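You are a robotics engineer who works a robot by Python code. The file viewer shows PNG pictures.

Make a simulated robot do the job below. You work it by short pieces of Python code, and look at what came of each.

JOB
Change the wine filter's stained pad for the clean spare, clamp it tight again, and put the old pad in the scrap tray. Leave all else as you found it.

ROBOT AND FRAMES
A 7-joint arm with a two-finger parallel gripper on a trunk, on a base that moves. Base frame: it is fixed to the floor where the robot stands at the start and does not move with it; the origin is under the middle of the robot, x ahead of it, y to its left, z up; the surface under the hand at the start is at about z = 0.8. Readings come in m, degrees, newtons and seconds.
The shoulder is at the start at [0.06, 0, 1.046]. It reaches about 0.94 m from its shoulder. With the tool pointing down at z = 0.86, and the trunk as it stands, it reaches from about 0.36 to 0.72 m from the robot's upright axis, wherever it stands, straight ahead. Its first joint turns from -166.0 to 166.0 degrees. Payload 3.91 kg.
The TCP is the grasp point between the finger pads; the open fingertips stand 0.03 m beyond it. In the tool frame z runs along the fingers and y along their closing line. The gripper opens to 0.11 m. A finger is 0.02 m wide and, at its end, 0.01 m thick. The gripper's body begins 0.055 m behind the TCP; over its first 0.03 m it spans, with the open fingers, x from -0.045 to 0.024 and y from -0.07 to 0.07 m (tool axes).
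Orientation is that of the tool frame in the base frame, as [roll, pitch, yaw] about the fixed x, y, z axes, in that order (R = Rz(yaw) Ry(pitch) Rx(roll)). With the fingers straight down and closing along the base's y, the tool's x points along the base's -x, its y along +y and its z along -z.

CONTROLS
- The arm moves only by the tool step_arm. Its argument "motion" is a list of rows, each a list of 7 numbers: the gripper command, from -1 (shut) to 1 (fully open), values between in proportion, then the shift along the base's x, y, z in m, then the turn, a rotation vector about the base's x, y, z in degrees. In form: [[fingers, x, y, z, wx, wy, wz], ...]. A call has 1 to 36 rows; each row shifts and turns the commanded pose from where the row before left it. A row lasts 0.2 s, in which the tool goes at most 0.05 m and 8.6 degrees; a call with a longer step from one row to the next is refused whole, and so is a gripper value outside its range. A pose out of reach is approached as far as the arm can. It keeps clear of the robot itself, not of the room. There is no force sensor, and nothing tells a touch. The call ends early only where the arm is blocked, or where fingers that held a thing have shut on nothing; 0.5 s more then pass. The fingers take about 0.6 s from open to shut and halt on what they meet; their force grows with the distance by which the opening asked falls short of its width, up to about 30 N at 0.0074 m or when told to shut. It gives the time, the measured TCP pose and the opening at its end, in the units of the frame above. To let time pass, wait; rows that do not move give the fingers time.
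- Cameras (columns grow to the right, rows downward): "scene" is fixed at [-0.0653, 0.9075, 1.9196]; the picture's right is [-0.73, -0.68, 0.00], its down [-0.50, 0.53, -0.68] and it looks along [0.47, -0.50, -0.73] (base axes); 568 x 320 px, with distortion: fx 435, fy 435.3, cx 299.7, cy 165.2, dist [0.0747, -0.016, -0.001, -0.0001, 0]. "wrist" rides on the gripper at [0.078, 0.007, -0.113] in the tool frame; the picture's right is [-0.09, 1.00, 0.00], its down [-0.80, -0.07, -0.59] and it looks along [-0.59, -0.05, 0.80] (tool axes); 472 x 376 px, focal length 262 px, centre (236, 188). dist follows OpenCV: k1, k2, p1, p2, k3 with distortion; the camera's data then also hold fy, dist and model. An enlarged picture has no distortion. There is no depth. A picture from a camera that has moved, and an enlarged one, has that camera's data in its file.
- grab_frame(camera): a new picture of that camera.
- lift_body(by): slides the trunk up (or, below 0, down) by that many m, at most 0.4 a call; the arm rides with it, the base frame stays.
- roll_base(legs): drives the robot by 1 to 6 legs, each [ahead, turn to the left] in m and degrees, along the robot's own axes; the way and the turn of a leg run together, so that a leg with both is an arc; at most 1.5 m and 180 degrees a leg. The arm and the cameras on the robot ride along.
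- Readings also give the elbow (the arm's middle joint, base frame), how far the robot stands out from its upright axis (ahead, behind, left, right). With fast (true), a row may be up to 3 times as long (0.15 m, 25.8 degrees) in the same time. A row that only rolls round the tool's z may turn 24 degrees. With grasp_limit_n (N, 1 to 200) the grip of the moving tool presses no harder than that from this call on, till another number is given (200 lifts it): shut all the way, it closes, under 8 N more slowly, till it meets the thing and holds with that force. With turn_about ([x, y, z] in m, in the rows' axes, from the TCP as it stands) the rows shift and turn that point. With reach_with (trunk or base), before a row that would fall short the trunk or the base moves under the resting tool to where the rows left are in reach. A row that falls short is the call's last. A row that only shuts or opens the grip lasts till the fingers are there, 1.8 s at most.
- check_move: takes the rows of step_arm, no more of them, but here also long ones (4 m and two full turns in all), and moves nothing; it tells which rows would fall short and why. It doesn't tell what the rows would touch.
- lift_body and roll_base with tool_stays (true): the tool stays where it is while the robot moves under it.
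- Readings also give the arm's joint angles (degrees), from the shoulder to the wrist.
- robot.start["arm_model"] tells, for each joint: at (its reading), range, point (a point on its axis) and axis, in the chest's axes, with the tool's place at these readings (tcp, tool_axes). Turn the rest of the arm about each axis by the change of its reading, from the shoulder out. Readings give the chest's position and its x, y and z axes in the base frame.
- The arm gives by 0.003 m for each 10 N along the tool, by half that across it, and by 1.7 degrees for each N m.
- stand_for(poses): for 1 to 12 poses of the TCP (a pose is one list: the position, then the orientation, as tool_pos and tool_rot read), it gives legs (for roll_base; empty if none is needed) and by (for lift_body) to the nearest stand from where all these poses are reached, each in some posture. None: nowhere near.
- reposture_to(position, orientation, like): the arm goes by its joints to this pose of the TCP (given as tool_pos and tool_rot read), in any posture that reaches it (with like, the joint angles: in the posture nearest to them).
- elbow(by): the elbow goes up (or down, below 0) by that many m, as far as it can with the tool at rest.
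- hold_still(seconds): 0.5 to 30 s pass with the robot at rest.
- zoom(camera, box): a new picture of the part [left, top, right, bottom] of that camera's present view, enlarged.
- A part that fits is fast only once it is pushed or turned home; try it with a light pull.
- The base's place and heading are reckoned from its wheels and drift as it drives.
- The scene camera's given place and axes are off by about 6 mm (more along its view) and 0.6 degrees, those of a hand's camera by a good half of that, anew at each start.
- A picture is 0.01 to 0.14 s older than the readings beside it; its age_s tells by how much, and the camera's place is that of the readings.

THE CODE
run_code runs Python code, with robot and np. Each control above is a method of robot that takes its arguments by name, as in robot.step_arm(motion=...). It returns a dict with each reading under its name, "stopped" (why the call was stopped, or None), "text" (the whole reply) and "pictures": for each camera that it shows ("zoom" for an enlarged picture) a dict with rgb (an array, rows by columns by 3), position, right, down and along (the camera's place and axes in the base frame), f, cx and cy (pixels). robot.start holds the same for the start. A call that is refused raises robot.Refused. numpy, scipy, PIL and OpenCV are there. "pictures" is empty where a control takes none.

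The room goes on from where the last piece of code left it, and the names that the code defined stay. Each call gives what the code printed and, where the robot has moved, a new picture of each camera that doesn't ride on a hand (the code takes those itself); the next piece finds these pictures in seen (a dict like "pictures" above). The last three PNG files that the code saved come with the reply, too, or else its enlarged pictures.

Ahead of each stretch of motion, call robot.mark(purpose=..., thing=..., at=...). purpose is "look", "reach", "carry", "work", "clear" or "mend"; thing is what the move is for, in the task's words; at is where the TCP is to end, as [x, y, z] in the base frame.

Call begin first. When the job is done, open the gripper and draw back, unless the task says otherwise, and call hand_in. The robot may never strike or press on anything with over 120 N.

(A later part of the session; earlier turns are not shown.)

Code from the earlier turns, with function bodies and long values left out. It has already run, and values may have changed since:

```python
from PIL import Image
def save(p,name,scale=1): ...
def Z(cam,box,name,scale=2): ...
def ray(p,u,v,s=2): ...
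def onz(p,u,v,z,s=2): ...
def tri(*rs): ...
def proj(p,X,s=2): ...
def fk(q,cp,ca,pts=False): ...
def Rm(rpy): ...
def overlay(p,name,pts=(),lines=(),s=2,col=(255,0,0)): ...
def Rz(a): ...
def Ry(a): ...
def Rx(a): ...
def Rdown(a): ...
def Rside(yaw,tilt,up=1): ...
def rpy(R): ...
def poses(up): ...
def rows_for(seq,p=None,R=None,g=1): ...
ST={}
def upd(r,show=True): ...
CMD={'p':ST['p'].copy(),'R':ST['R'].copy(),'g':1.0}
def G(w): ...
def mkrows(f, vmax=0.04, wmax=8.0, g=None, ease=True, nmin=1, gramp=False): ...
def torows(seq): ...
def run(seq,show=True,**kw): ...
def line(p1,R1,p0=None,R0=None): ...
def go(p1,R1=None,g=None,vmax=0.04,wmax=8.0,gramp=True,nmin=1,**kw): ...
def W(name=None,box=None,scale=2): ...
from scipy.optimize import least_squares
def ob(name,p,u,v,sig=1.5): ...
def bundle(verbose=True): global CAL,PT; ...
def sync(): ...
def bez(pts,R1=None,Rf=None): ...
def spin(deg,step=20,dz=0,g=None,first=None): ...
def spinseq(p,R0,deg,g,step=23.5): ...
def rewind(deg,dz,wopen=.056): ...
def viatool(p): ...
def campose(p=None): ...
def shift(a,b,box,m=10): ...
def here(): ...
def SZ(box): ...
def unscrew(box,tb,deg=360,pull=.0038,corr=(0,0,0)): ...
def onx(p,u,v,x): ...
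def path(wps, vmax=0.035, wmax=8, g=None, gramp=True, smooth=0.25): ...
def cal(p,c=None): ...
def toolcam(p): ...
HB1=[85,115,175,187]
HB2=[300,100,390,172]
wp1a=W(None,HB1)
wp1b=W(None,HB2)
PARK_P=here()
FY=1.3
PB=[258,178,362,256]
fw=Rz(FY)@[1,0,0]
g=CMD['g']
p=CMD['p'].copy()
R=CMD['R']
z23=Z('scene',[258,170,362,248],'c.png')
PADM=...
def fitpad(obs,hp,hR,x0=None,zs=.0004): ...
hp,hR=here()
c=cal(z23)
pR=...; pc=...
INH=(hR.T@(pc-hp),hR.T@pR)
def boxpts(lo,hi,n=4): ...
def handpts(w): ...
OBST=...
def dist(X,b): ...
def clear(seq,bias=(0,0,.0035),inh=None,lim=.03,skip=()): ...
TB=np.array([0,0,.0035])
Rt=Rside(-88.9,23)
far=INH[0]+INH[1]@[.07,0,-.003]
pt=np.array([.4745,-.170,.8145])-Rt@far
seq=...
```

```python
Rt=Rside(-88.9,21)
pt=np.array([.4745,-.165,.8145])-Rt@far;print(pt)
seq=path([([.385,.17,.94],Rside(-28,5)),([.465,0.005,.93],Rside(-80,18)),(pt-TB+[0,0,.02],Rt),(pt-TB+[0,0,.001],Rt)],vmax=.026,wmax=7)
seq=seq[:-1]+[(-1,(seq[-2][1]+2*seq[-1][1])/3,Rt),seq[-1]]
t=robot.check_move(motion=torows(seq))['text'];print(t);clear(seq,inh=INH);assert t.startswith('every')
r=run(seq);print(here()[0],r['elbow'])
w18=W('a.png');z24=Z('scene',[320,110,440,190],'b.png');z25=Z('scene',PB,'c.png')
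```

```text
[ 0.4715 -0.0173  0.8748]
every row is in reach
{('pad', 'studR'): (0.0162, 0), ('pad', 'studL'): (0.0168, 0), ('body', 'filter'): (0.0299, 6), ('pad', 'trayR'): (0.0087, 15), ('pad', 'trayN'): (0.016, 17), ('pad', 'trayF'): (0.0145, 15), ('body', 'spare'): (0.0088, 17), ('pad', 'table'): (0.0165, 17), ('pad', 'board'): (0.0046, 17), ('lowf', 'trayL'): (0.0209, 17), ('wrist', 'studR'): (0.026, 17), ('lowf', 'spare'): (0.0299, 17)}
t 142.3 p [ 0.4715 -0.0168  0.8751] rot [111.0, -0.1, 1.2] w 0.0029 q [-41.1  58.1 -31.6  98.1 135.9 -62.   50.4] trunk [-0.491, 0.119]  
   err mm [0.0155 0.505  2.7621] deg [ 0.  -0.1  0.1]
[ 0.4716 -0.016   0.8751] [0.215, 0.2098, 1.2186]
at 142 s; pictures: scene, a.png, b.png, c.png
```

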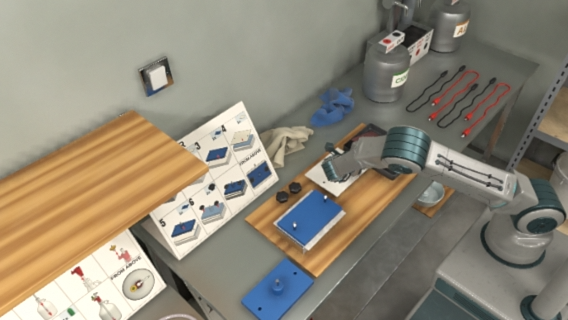

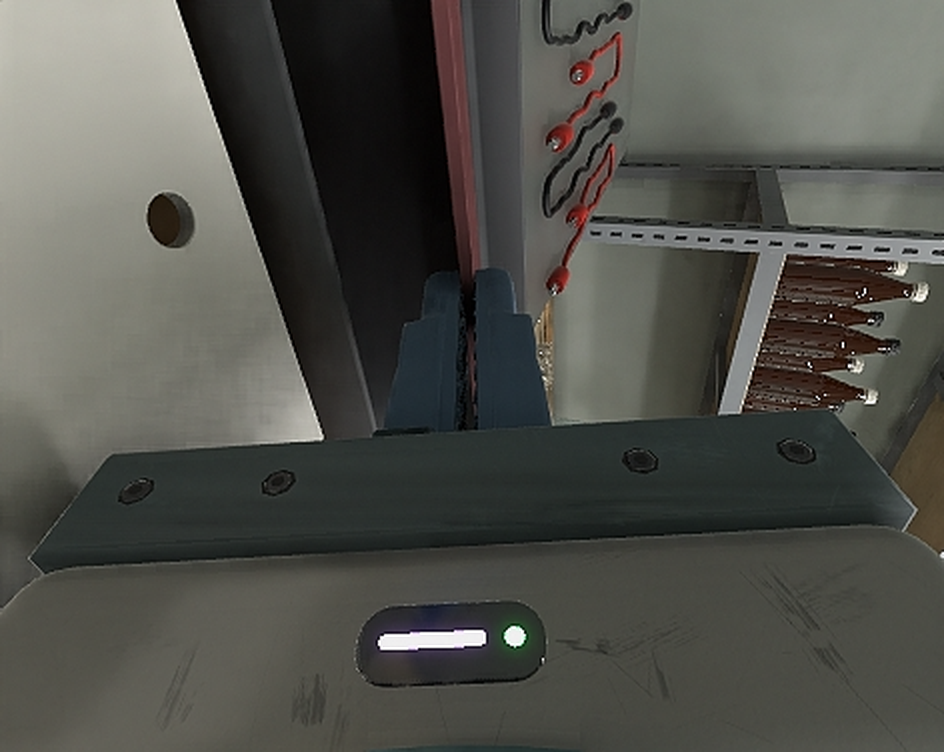

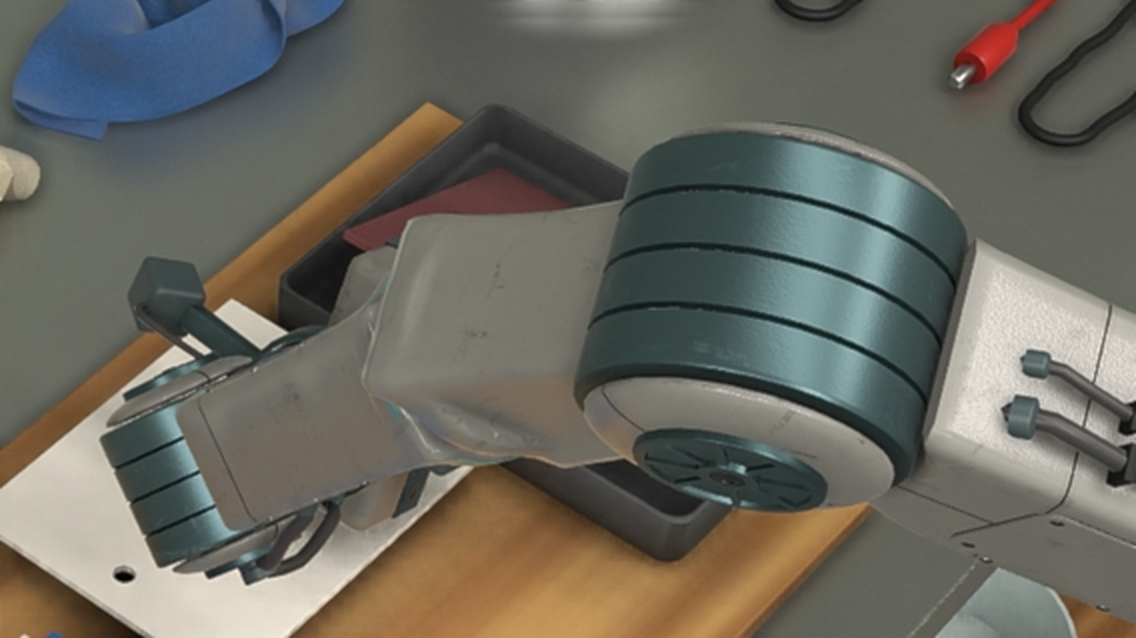

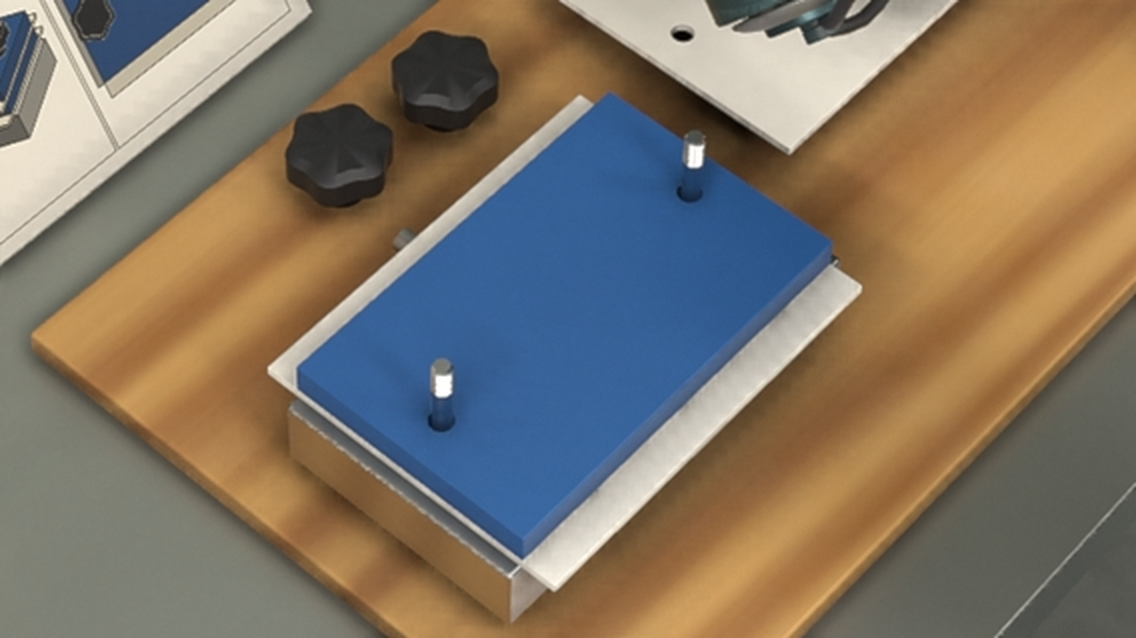

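```python
hp,hR=here();B=hp-CMD['p'];print(B)
ob('s_hR',w18,171,220,3)
print('rim',[onz(cal(w18),*q,.838) for q in [(270,0),(300,130),(345,300),(375,420)]])
def tippose(T,th,w,yaw=-88.9):
    R=Rside(yaw,th);return (G(w),np.array(T)-R@[0,-w/2,.0304]-B,R)
T0=hp+hR@[0,-.0015,.0304];print(T0);x=T0[0]
seq=[(G(.014),CMD['p'].copy(),CMD['R'])]
for th,y,z,w_ in [(24,-.0410,.854,.020),(30,-.0405,.849,.024),(36,-.040,.844,.024),(42,-.0395,.840,.024),(48,-.039,.836,.024),(48,-.033,.839,.024),(48,-.024,.848,.024),(47,-.012,.862,.024)]:
    seq.append(tippose((x,y,z),th,w_))
t=robot.check_move(motion=torows(seq))['text'];print(t);clear(seq,bias=B);assert t.startswith('every')
robot.mark(purpose='clear',thing="stained pad",at=[float(v) for v in seq[-1][1]+B])
r=run(seq)
W('a.png');z24=Z('scene',[320,110,440,190],'b.png')
```

```text
[0.0002 0.0013 0.0028]
rim [array([ 0.5501, -0.0174,  0.838 ]), array([ 0.5261, -0.0168,  0.838 ]), array([ 0.4825, -0.0183,  0.838 ]), array([ 0.4388, -0.0188,  0.838 ])]
[ 0.4722 -0.0438  0.8628]
every row is in reach
{('body', 'spare'): (0.008, 0), ('wrist', 'studR'): (0.025, 0), ('lowf', 'spare'): (0.0171, 6), ('lowf', 'trayL'): (0.0011, 6), ('lowf', 'board'): (0.0196, 5)}
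t 145.0 p [ 0.4725 -0.0009  0.8929] rot [136.9, 0.3, 0.9] w 0.0239 q [-30.8  43.2 -22.  101.7 145.3 -52.1  38. ] trunk [-0.491, 0.119]  
   err mm [0.6749 0.4693 3.2546] deg [-0.11  0.3  -0.2 ]
at 145 s; pictures: scene, a.png, b.png
```

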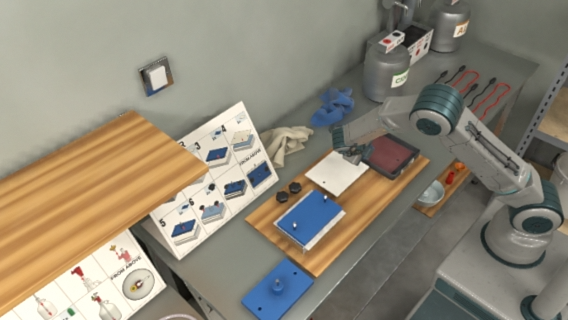

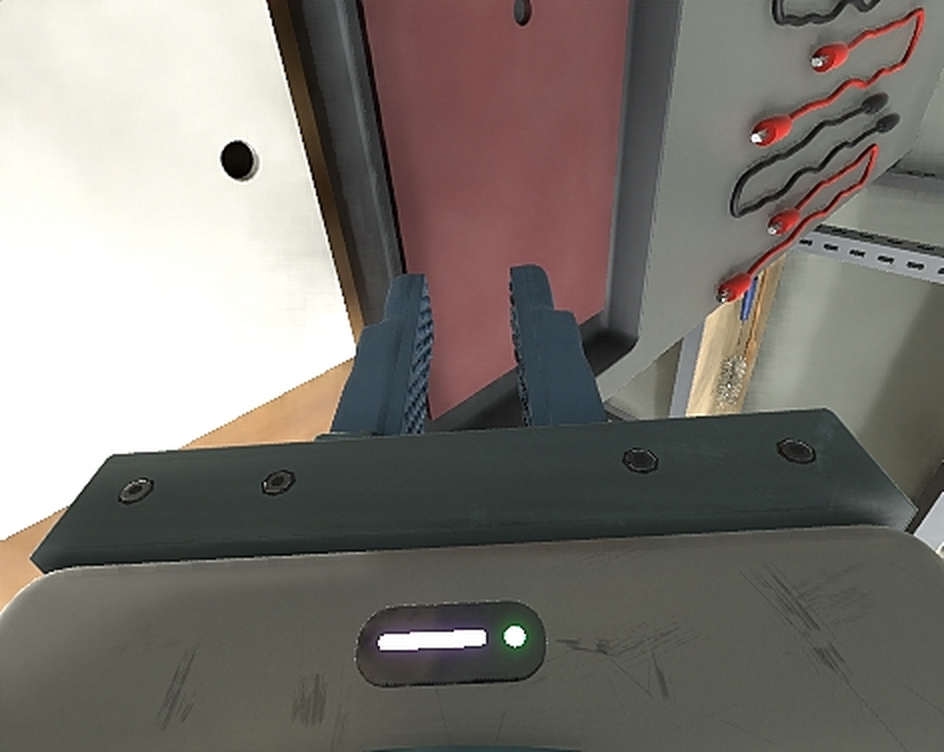

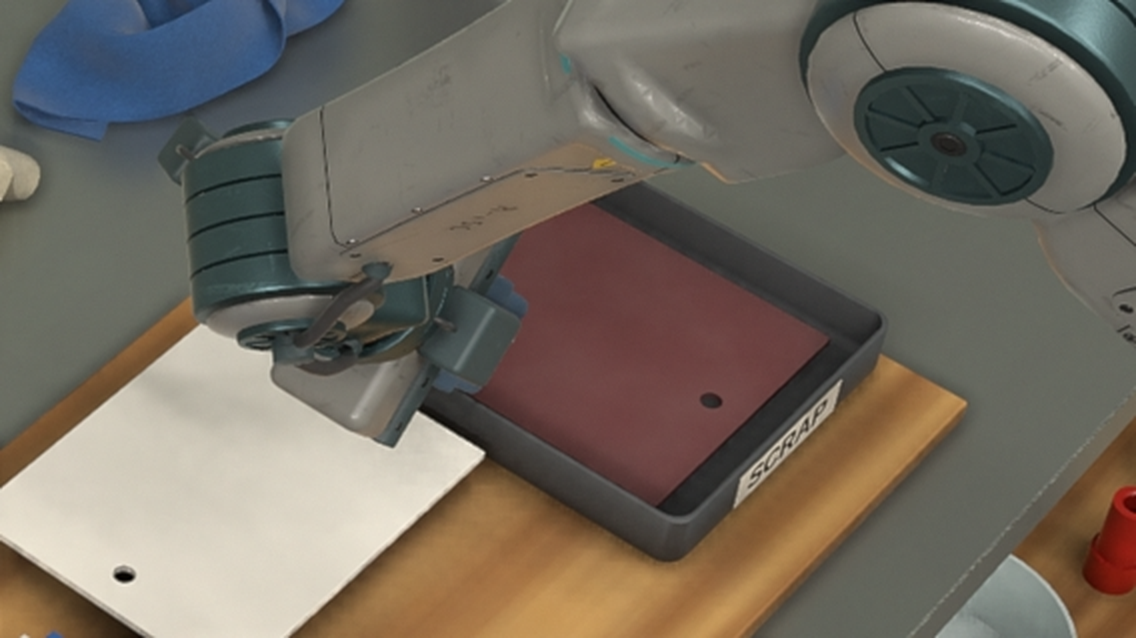

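```python
B=np.array([.0005,0,.003])
SE=np.array([.4476,.092,.826]);sf=Rz(1.0)@[1,0,0]
pre=tippose(SE-sf*.007,12,.062,1.0);fin=tippose(SE+sf*.012,12,.062,1.0);print(pre[1],fin[1])
seq=path([([.435,.05,.915],Rside(-45,34)),(pre[1]+[-.002,0,.025],Rside(-2,16)),(pre[1],pre[2])],vmax=.02,wmax=7.5,g=G(.062))
t=robot.check_move(motion=torows(seq+[fin]))['text'];print(len(seq),t);clear(seq+[fin],bias=B);clear(seq,bias=B)
```

```text
[0.4168 0.0915 0.8596] [0.4358 0.0918 0.8596]
15 every row is in reach
{('lowf', 'spare'): (0.0023, 15), ('lowf', 'trayL'): (0.0193, 0), ('lowf', 'board'): (0.0057, 14), ('body', 'board'): (0.0088, 14), ('lowf', 'table'): (0.0176, 14), ('body', 'table'): (0.0207, 14), ('wrist', 'board'): (0.03, 15)}
{('lowf', 'spare'): (0.0081, 14), ('lowf', 'trayL'): (0.0193, 0), ('lowf', 'board'): (0.0057, 14), ('body', 'board'): (0.0088, 14), ('lowf', 'table'): (0.0176, 14), ('body', 'table'): (0.0207, 14)}
at 145 s; pictures: scene
```

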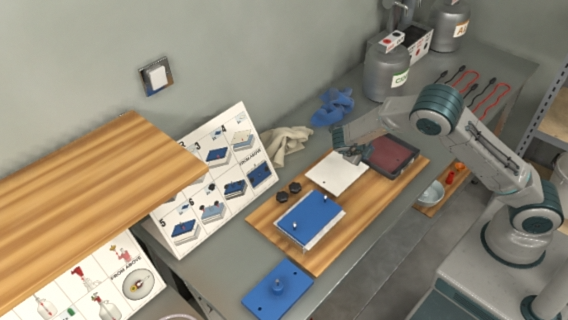

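```python
robot.mark(purpose='reach',thing="clean spare pad",at=[float(v) for v in fin[1]+B])
r=run(seq);hp,hR=here();print(hp-CMD['p'],rpy(hR),hp+hR@[0,-ST['w']/2,.0304])
w19=W('a.png');w19a=W('b.png',[130,70,260,174]);z26=Z('scene',[295,135,415,225],'c.png')
```

```text
t 148.9 p [0.4174 0.09   0.8608] rot [102.0, -0.1, 90.7] w 0.0628 q [-49.5  58.5 -30.7 143.9  22.5 -84.1 121.8] trunk [-0.491, 0.119]  
   err mm [ 0.5858 -1.4714  1.1569] deg [ 0.1  0.  -0.3]
[ 0.001  -0.0005  0.0014] [102.0347   0.0243  90.7493] [0.441  0.0913 0.824 ]
at 149 s; pictures: scene, a.png, b.png, c.png
```

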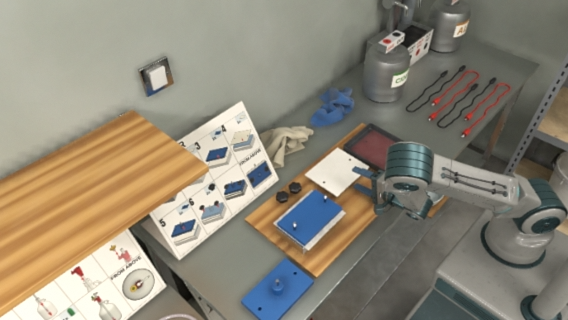

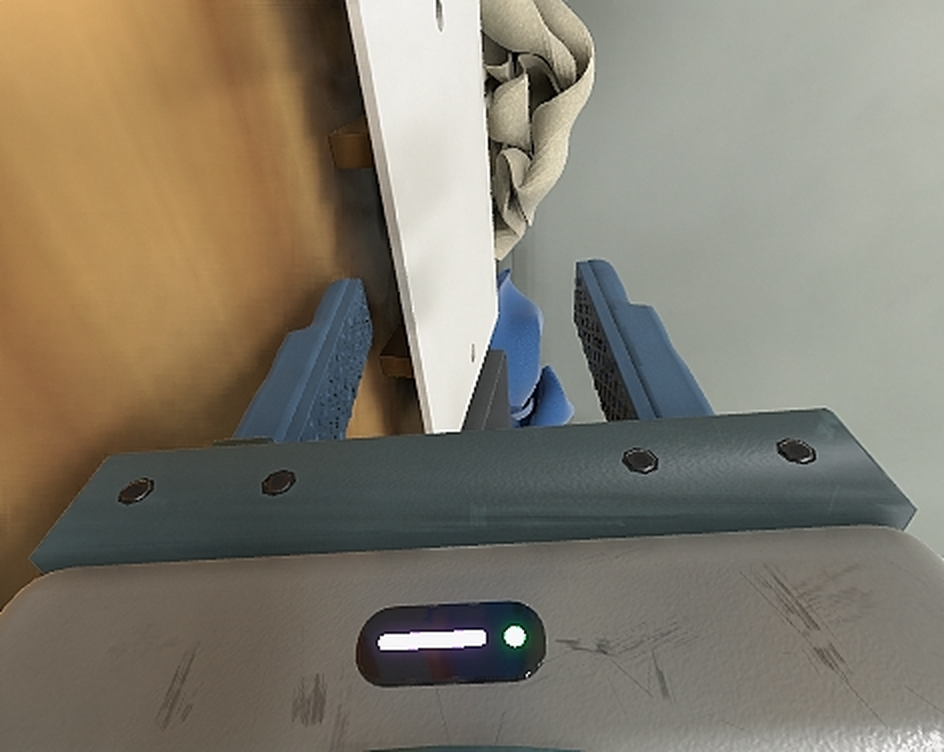

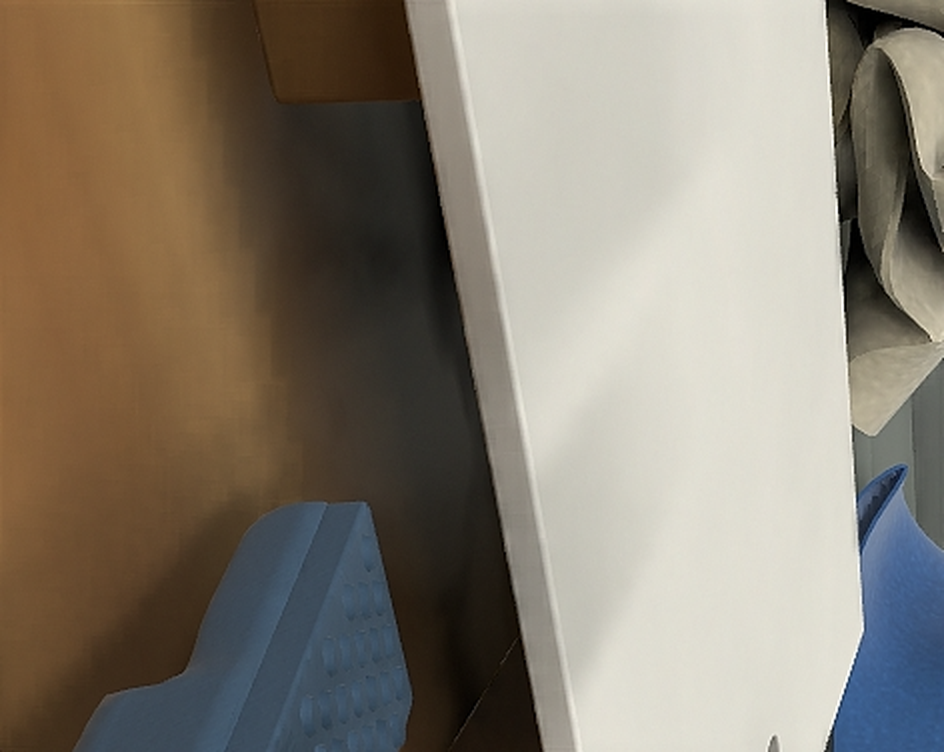

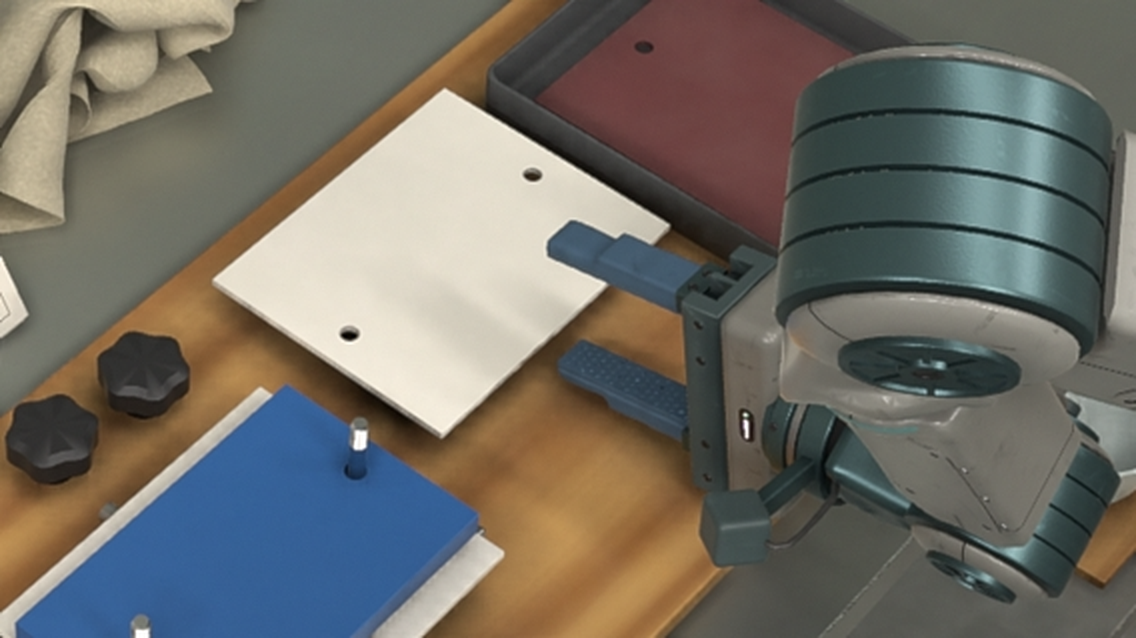

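```python
c=cal(w19);print([onz(c,*q,.8105) for q in [(329,134),(336,168),(381,357),(385,377)]])
c=cal(w19a);print(onx(c,478,400,.4473),onx(c,522,400,.4473))
c=cal(z26);print([onz(c,*q,.8341) for q in [(441,433),(671,226),(349,333),(533,174)]])
```

```text
[array([0.4664, 0.1367, 0.8105]), array([0.466 , 0.1268, 0.8105]), array([0.4686, 0.0537, 0.8105]), array([0.4683, 0.044 , 0.8105])]
[0.4473 0.1073 0.8321] [0.4473 0.1073 0.8359]
[array([0.447 , 0.1792, 0.8341]), array([0.4489, 0.004 , 0.8341]), array([0.5167, 0.1628, 0.8341]), array([0.519 , 0.0228, 0.8341])]
at 149 s; pictures: none, as the robot has not moved
```

```python
p=CMD['p'].copy();R=CMD['R'];g=CMD['g']
p1=p+sf*.0175+[0,.0005,.001]
r=run([(g,p+sf*.005,R),(g,p+sf*.013+[0,0,.0005],R),(g,p1,R)])
hp,hR=here();print(hp+hR@[0,-ST['w']/2,.0304])
r=run([(G(.05),p1+[-.0005,0,.0005],R),(G(.038),p1+[-.0012,0,.001],R),(G(.026),p1+[-.002,0,.002],R),(G(.014),p1+[-.0025,0,.003],R),(-1,p1+[-.0025,0,.003],R)])
hp,hR=here();print(hp)
w20=W('a.png');z27=Z('scene',[295,135,395,205],'c.png')
```

```text
t 150.0 p [0.4369 0.0927 0.8633] rot [102.0, 0.0, 90.7] w 0.0628 q [-48.6  57.8 -31.4 141.4  21.1 -81.5 120.6] trunk [-0.491, 0.119]  
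   err mm [2.5885 0.4232 2.6569] deg [-0.  -0.  -0.3]
[0.4595 0.093  0.8255]
t 151.7 p [0.4332 0.0921 0.8665] rot [102.1, 0.2, 90.9] w 0.003 q [-48.8  57.1 -31.5 142.1  20.8 -81.6 120.3] trunk [-0.491, 0.119]  
   err mm [ 1.3885 -0.1768  2.8569] deg [-0.2  0.1 -0.1]
[0.4322 0.0923 0.8665]
at 152 s; pictures: scene, a.png, c.png
```

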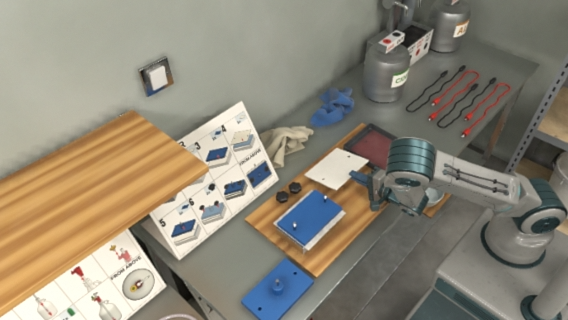

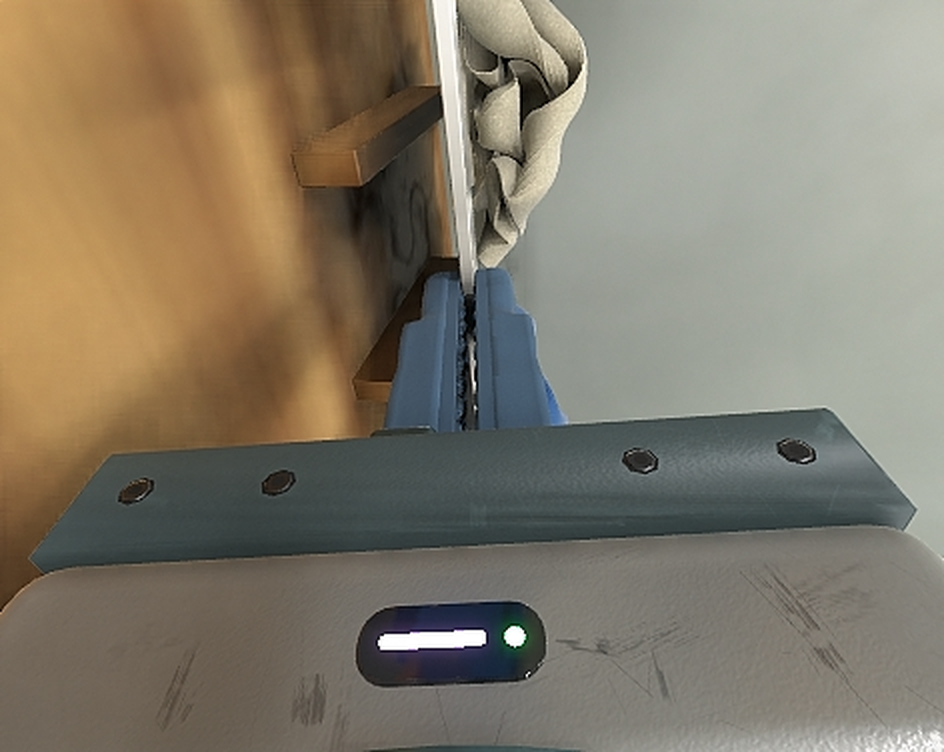

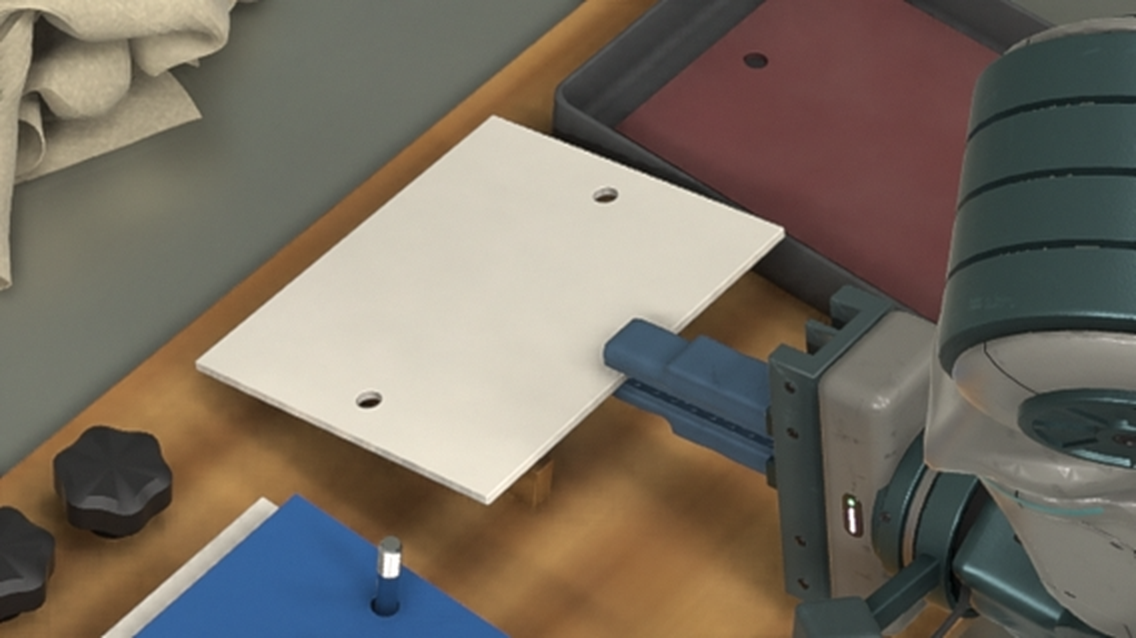

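```python
c=cal(z27)
pc,pR=fitpad([(c,k,uv) for k,uv in dict(farR=(493,115),nearR=(785,230),nearL=(488,498),farL=(195,362),hR=(606,195),hL=(370,400)).items()],hp,hR)
INH=(hR.T@(pc-hp),hR.T@pR);print(INH[0])
SR=np.array([.4459,.2414,.8976]);SL=np.array([.4424,.3809,.8976]);SC=(SR+SL)/2;SY=np.degrees(np.arctan2(SR[0]-SL[0],SL[1]-SR[1]));print(SC,SY)
Rg=Rz(SY)@Ry(.8)@INH[1].T;pg=SC+[0,0,.013]-Rg@INH[0];print(pg,rpy(Rg))
B=np.array([.0005,0,.0032])
seq=path([([.435,.105,.915],Rside(0,7)),([.375,.22,.932],Rside(0,2)),(pg-B+[0,0,.018],Rg),(pg-B,Rg)],vmax=.025,wmax=6)
t=robot.check_move(motion=torows(seq))['text'];print(len(seq),t);clear(seq,bias=B,inh=INH,skip=('spare',))
```

```text
pad [ 0.5212  0.0945  0.8481 -0.0472 12.8504  1.2051] res [ 0.  -0.1 -0.3 -0.5  0.1  0.2  0.6 -0.3  0.   0.3 -0.3  0.2  0.  -0.3]
[0.0009 0.0008 0.0909]
[0.4442 0.3112 0.8976] 1.4372269963218902
[0.3533 0.3086 0.9099] [90.0897  0.1313 91.0679]
13 every row is in reach
{('body', 'board'): (0.0232, 0), ('pad', 'filter'): (0.029, 0), ('pad', 'trayL'): (0.02, 0), ('pad', 'trayF'): (0.0218, 0), ('pad', 'studR'): (0.0097, 12), ('pad', 'studL'): (0.0097, 12)}
at 152 s; pictures: scene
```

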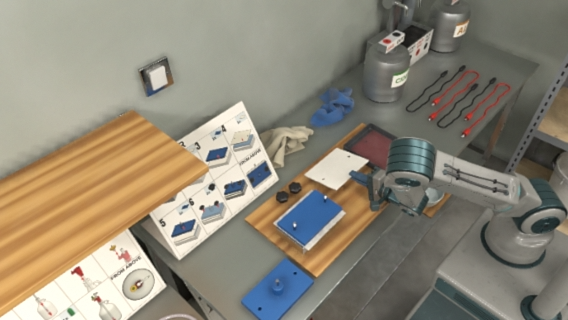

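```python
robot.mark(purpose='carry',thing="clean spare pad",at=[.3533,.3086,.868])
r=run(seq);hp,hR=here();print(hp,rpy(hR),hp-CMD['p'])
w21=W('a.png',[175,0,265,72]);z28=Z('scene',[262,172,357,226],'b.png');z29=Z('scene',[262,195,357,249],'c.png')
```

```text
t 155.4 p [0.3525 0.3099 0.9079] rot [89.9, 0.3, 91.3] w 0.003 q [-77.3  52.6 -20.2 130.8  62.3 -78.   98.9] trunk [-0.491, 0.119]  
   err mm [-0.3042  1.3158  1.1609] deg [-0.16 -0.19  0.23]
[0.3527 0.3097 0.9078] [89.9344  0.2229 91.3075] [-0.0001  0.0012  0.001 ]
at 155 s; pictures: scene, a.png, b.png, c.png
```

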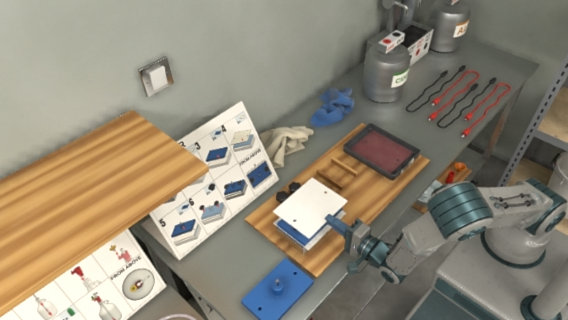

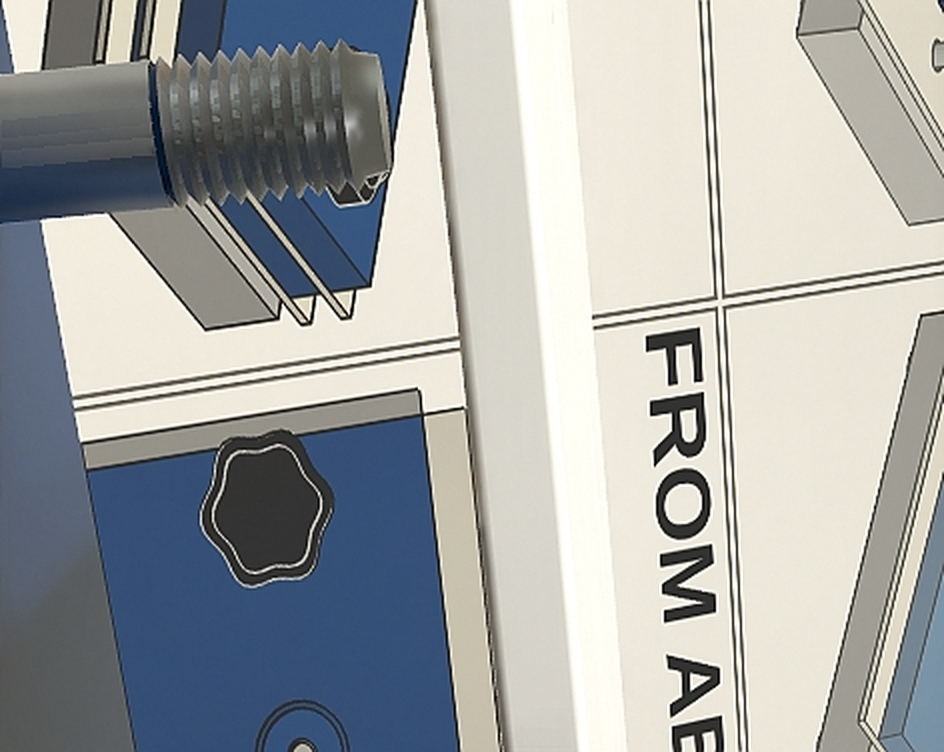

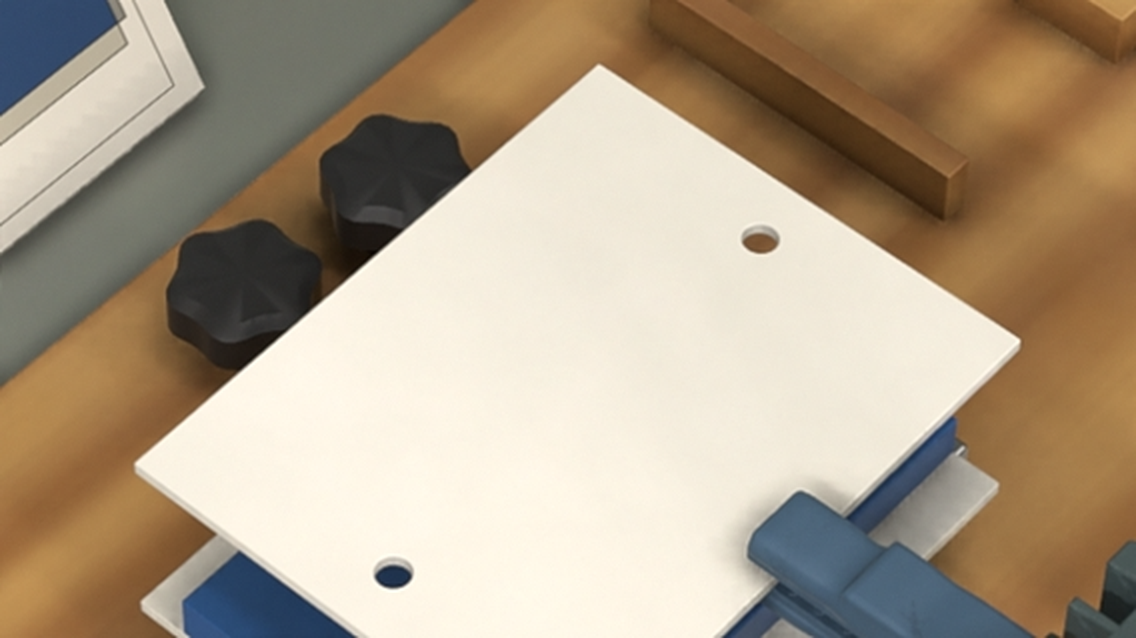

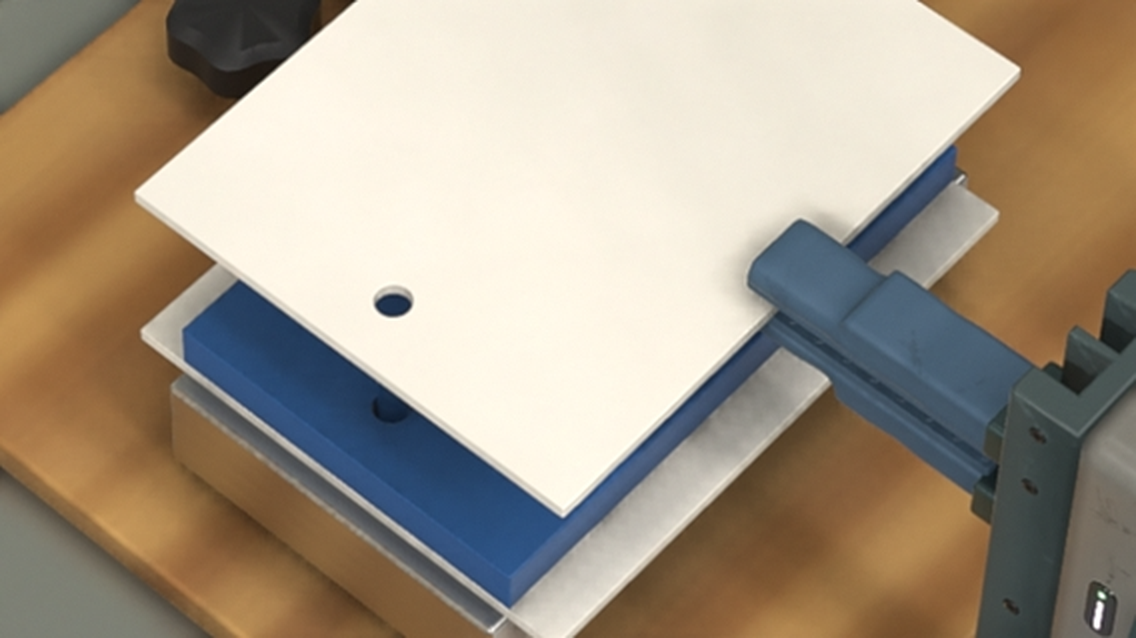

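```python
X=onx(cal(w21),384,112,SL[0]);print('stud by wrist',X,X-SL)
hp2=hp-[0,0,X[2]-SL[2]]
c0,c1=cal(z28),cal(z29)
obs=[(c0,'farR',(599,64)),(c0,'nearR',(1020,341)),(c0,'farL',(134,465)),(c0,'hR',(761,239.5)),(c0,'hL',(393.5,573)),(c1,'nearL',(563,511)),(c1,'hL',(393,301.5)),(c1,'nearR',(1021,69)),(c1,'farL',(134,194))]
pc,pR=fitpad(obs,(hp+hp2)/2,hR)
print('hole R',(pc+pR@PADM['hR']-SR)*1000,'hole L',(pc+pR@PADM['hL']-SL)*1000,hR.T@(pc-hp))
```

```text
stud by wrist [0.4424 0.3816 0.8986] [0.     0.0007 0.001 ]
pad [ 0.444   0.3112  0.9085 -0.4085  0.4514  1.4816] res [ 0.2  0.3 -0.1 -0.3  0.9 -0.5 -0.7 -0.1 -0.1  0.4 -0.5 -0.3  0.4  0.7 -0.8  0.3  0.9 -0.6  0.4  0.5]
hole R [-0.1032  0.0658 11.4367] hole L [-0.2204  0.1154 10.4415] [-0.0006  0.0007  0.0913]
at 155 s; pictures: none, as the robot has not moved
```

```python
p=CMD['p'].copy();R=CMD['R']
r=run([(-1,p+[0,0,-z],R) for z in (.002,.005,.008,.011,.0135)]);hp,hR=here();print(hp,rpy(hR))
w22=W('a.png',[175,0,265,72]);z30=Z('scene',[262,178,357,232],'b.png')
```

```text
t 156.7 p [0.3531 0.3092 0.8954] rot [89.9, 0.2, 91.3] w 0.003 q [-76.8  54.6 -19.7 129.9  62.5 -78.5  99.9] trunk [-0.491, 0.119]  
   err mm [0.2958 0.6158 2.1609] deg [-0.06 -0.19  0.23]
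[0.3529 0.3095 0.8954] [89.8505  0.2213 91.3085]
at 157 s; pictures: scene, a.png, b.png
```

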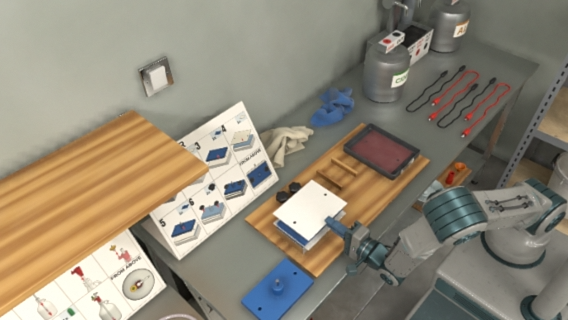

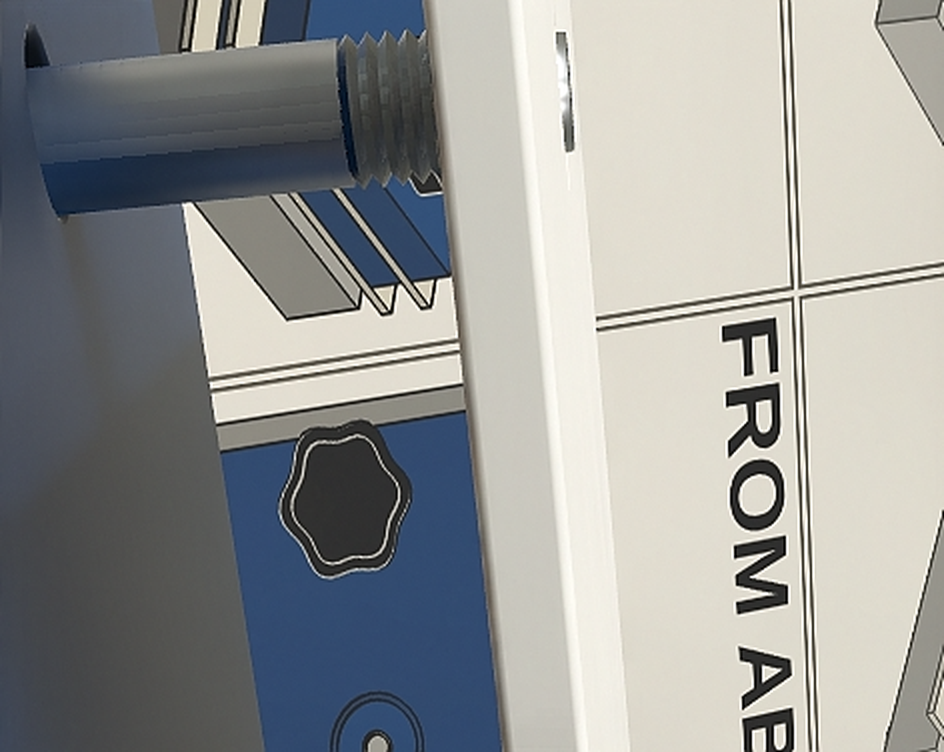

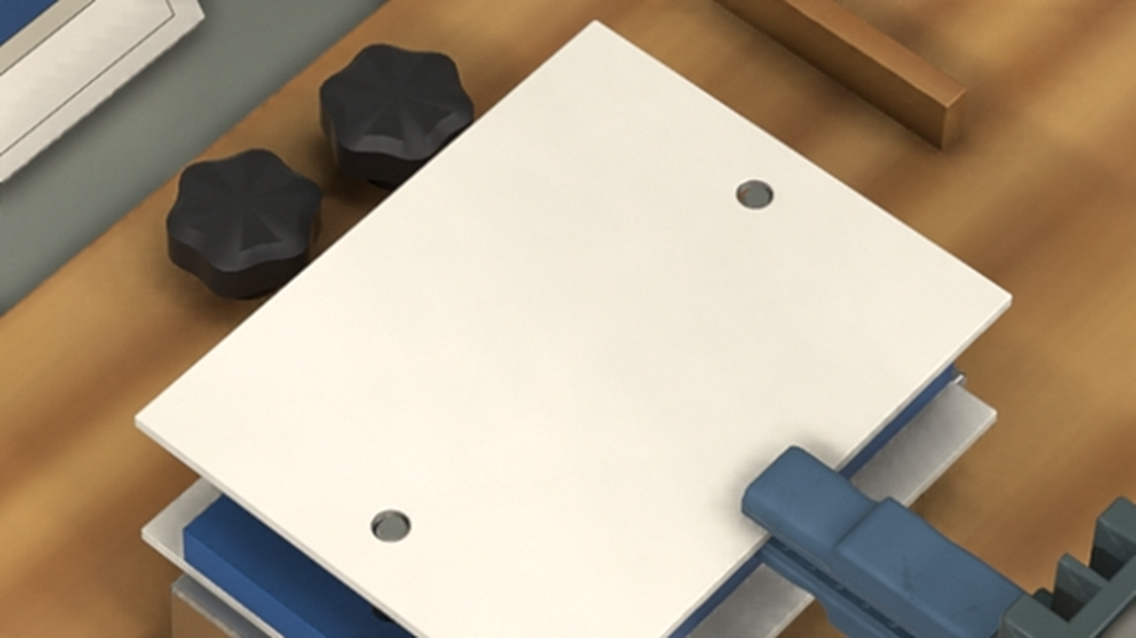

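```python
p=CMD['p'].copy()+[-.0005,0,0];R=CMD['R']
r=run([(-1,p+[0,0,-z],R) for z in (.003,.008,.014,.019,.023,.0252)]);hp,hR=here();print(hp,rpy(hR))
W('a.png',[175,85,285,173])
assert .8685<hp[2]<.8735
robot.mark(purpose='clear',thing="clean spare pad",at=[.325,.309,.872])
r=run([(G(.0155),CMD['p'],R)])
W('b.png',[175,85,285,173]);z31=Z('scene',PB,'c.png')
```

```text
t 158.1 p [0.353  0.3099 0.8712] rot [89.9, 0.3, 91.4] w 0.003 q [-76.   58.6 -18.5 128.   63.1 -79.6 101.8] trunk [-0.491, 0.119]  
   err mm [0.6958 1.3158 3.1609] deg [-0.16 -0.19  0.33]
[0.3534 0.3098 0.8709] [89.896   0.2474 91.3709]
t 158.7 p [0.3531 0.3103 0.8713] rot [89.9, 0.3, 90.9] w 0.0159 q [-76.1  58.6 -18.4 127.7  63.8 -79.4 101.3] trunk [-0.491, 0.119]  
   err mm [0.7958 1.7158 3.2609] deg [-0.17 -0.19 -0.17]
at 159 s; pictures: scene, a.png, b.png, c.png
```

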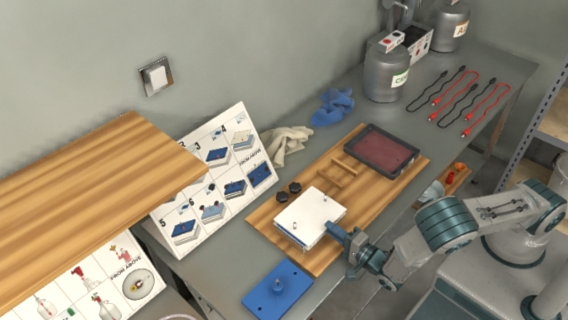

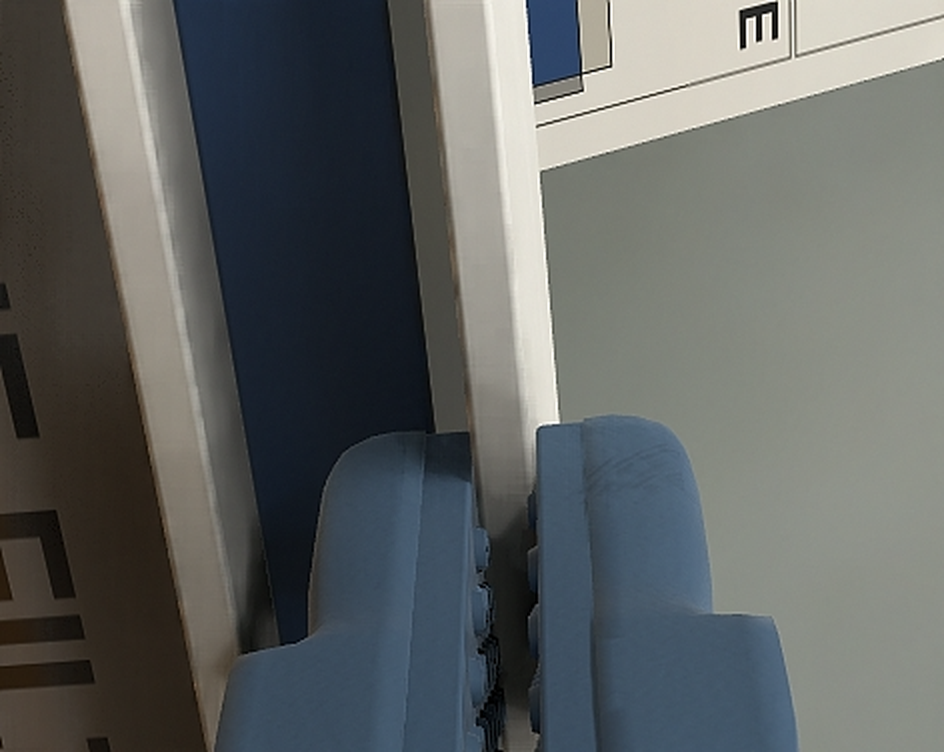

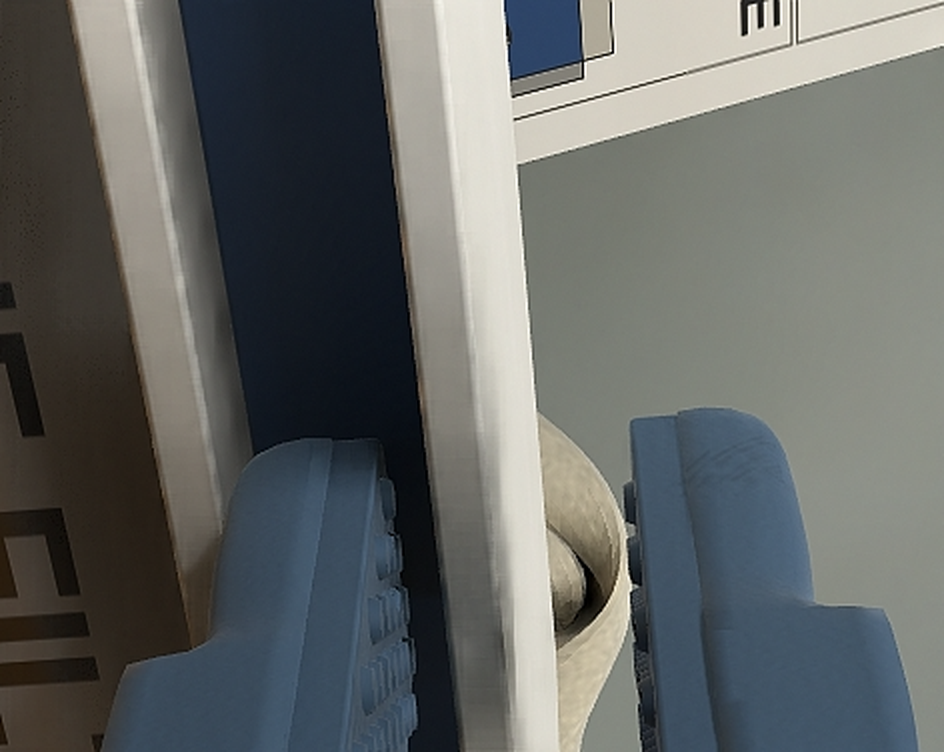

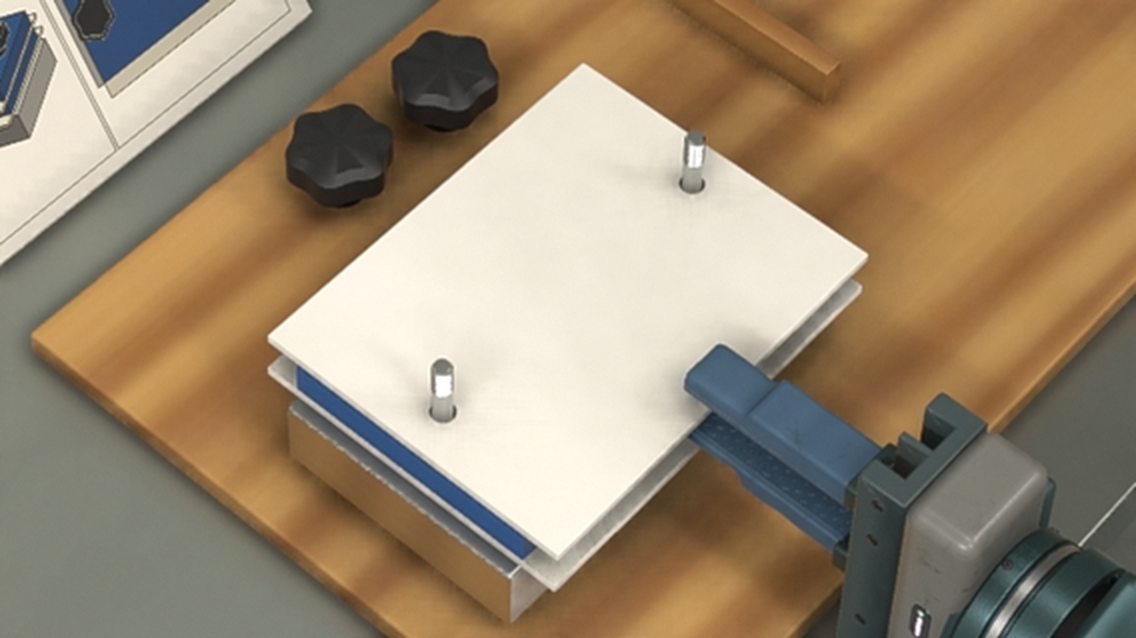

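```python
p=CMD['p'].copy();R=CMD['R'];g=CMD['g']
r=run([(g,p-fw*d,R) for d in (.004,.012,.022,.03)])
B=np.array([-.001,0,.0028]);PP=PARK_P[0];Rp=Rdown(1.4)
seq=path([([.315,.312,.89],Rside(FY,3)),([.315,.37,.93],Rside(5,20)),(PP-B+[0,-.002,.085],Rp),(PP-B+[0,0,.045],Rp),(PP-B,Rp)],vmax=.028,wmax=7.5,g=G(.056))
t=robot.check_move(motion=torows(seq))['text'];print(len(seq),t);clear(seq,bias=B);assert t.startswith('every')
robot.mark(purpose='reach',thing="filter's top plate",at=[float(v) for v in PP])
r=run(seq);hp,hR=here();print(hp-PP,rpy(hR))
w23=W('a.png');w23a=W(None,HB1);w23b=W(None,HB2)
Image.fromarray(np.vstack([np.hstack([wp1a['rgb'],wp1b['rgb']]),np.hstack([w23a['rgb'],w23b['rgb']])])).save('c.png')
```

```text
t 159.9 p [0.3203 0.3093 0.8712] rot [89.9, 0.3, 91.0] w 0.0159 q [-78.6  58.  -16.  130.2  67.5 -81.5 101.9] trunk [-0.491, 0.119]  
   err mm [-2.0119  1.3965  3.1609] deg [-0.17 -0.19 -0.07]
22 every row is in reach
{('lowf', 'filter'): (0.0261, 0), ('lowf', 'table'): (0.0272, 21)}
t 165.5 p [0.3609 0.5362 0.8554] rot [180.0, -0.2, -178.8] w 0.0548 q [-75.6  65.5 -47.5  64.9  46.4  66.4  28.3] trunk [-0.491, 0.119]  
   err mm [1.3634 1.1037 3.3722] deg [-0.   0.2 -0.2]
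[0.0026 0.0012 0.0009] [ 179.9702   -0.225  -178.8078]
at 165 s; pictures: scene, a.png, c.png
```

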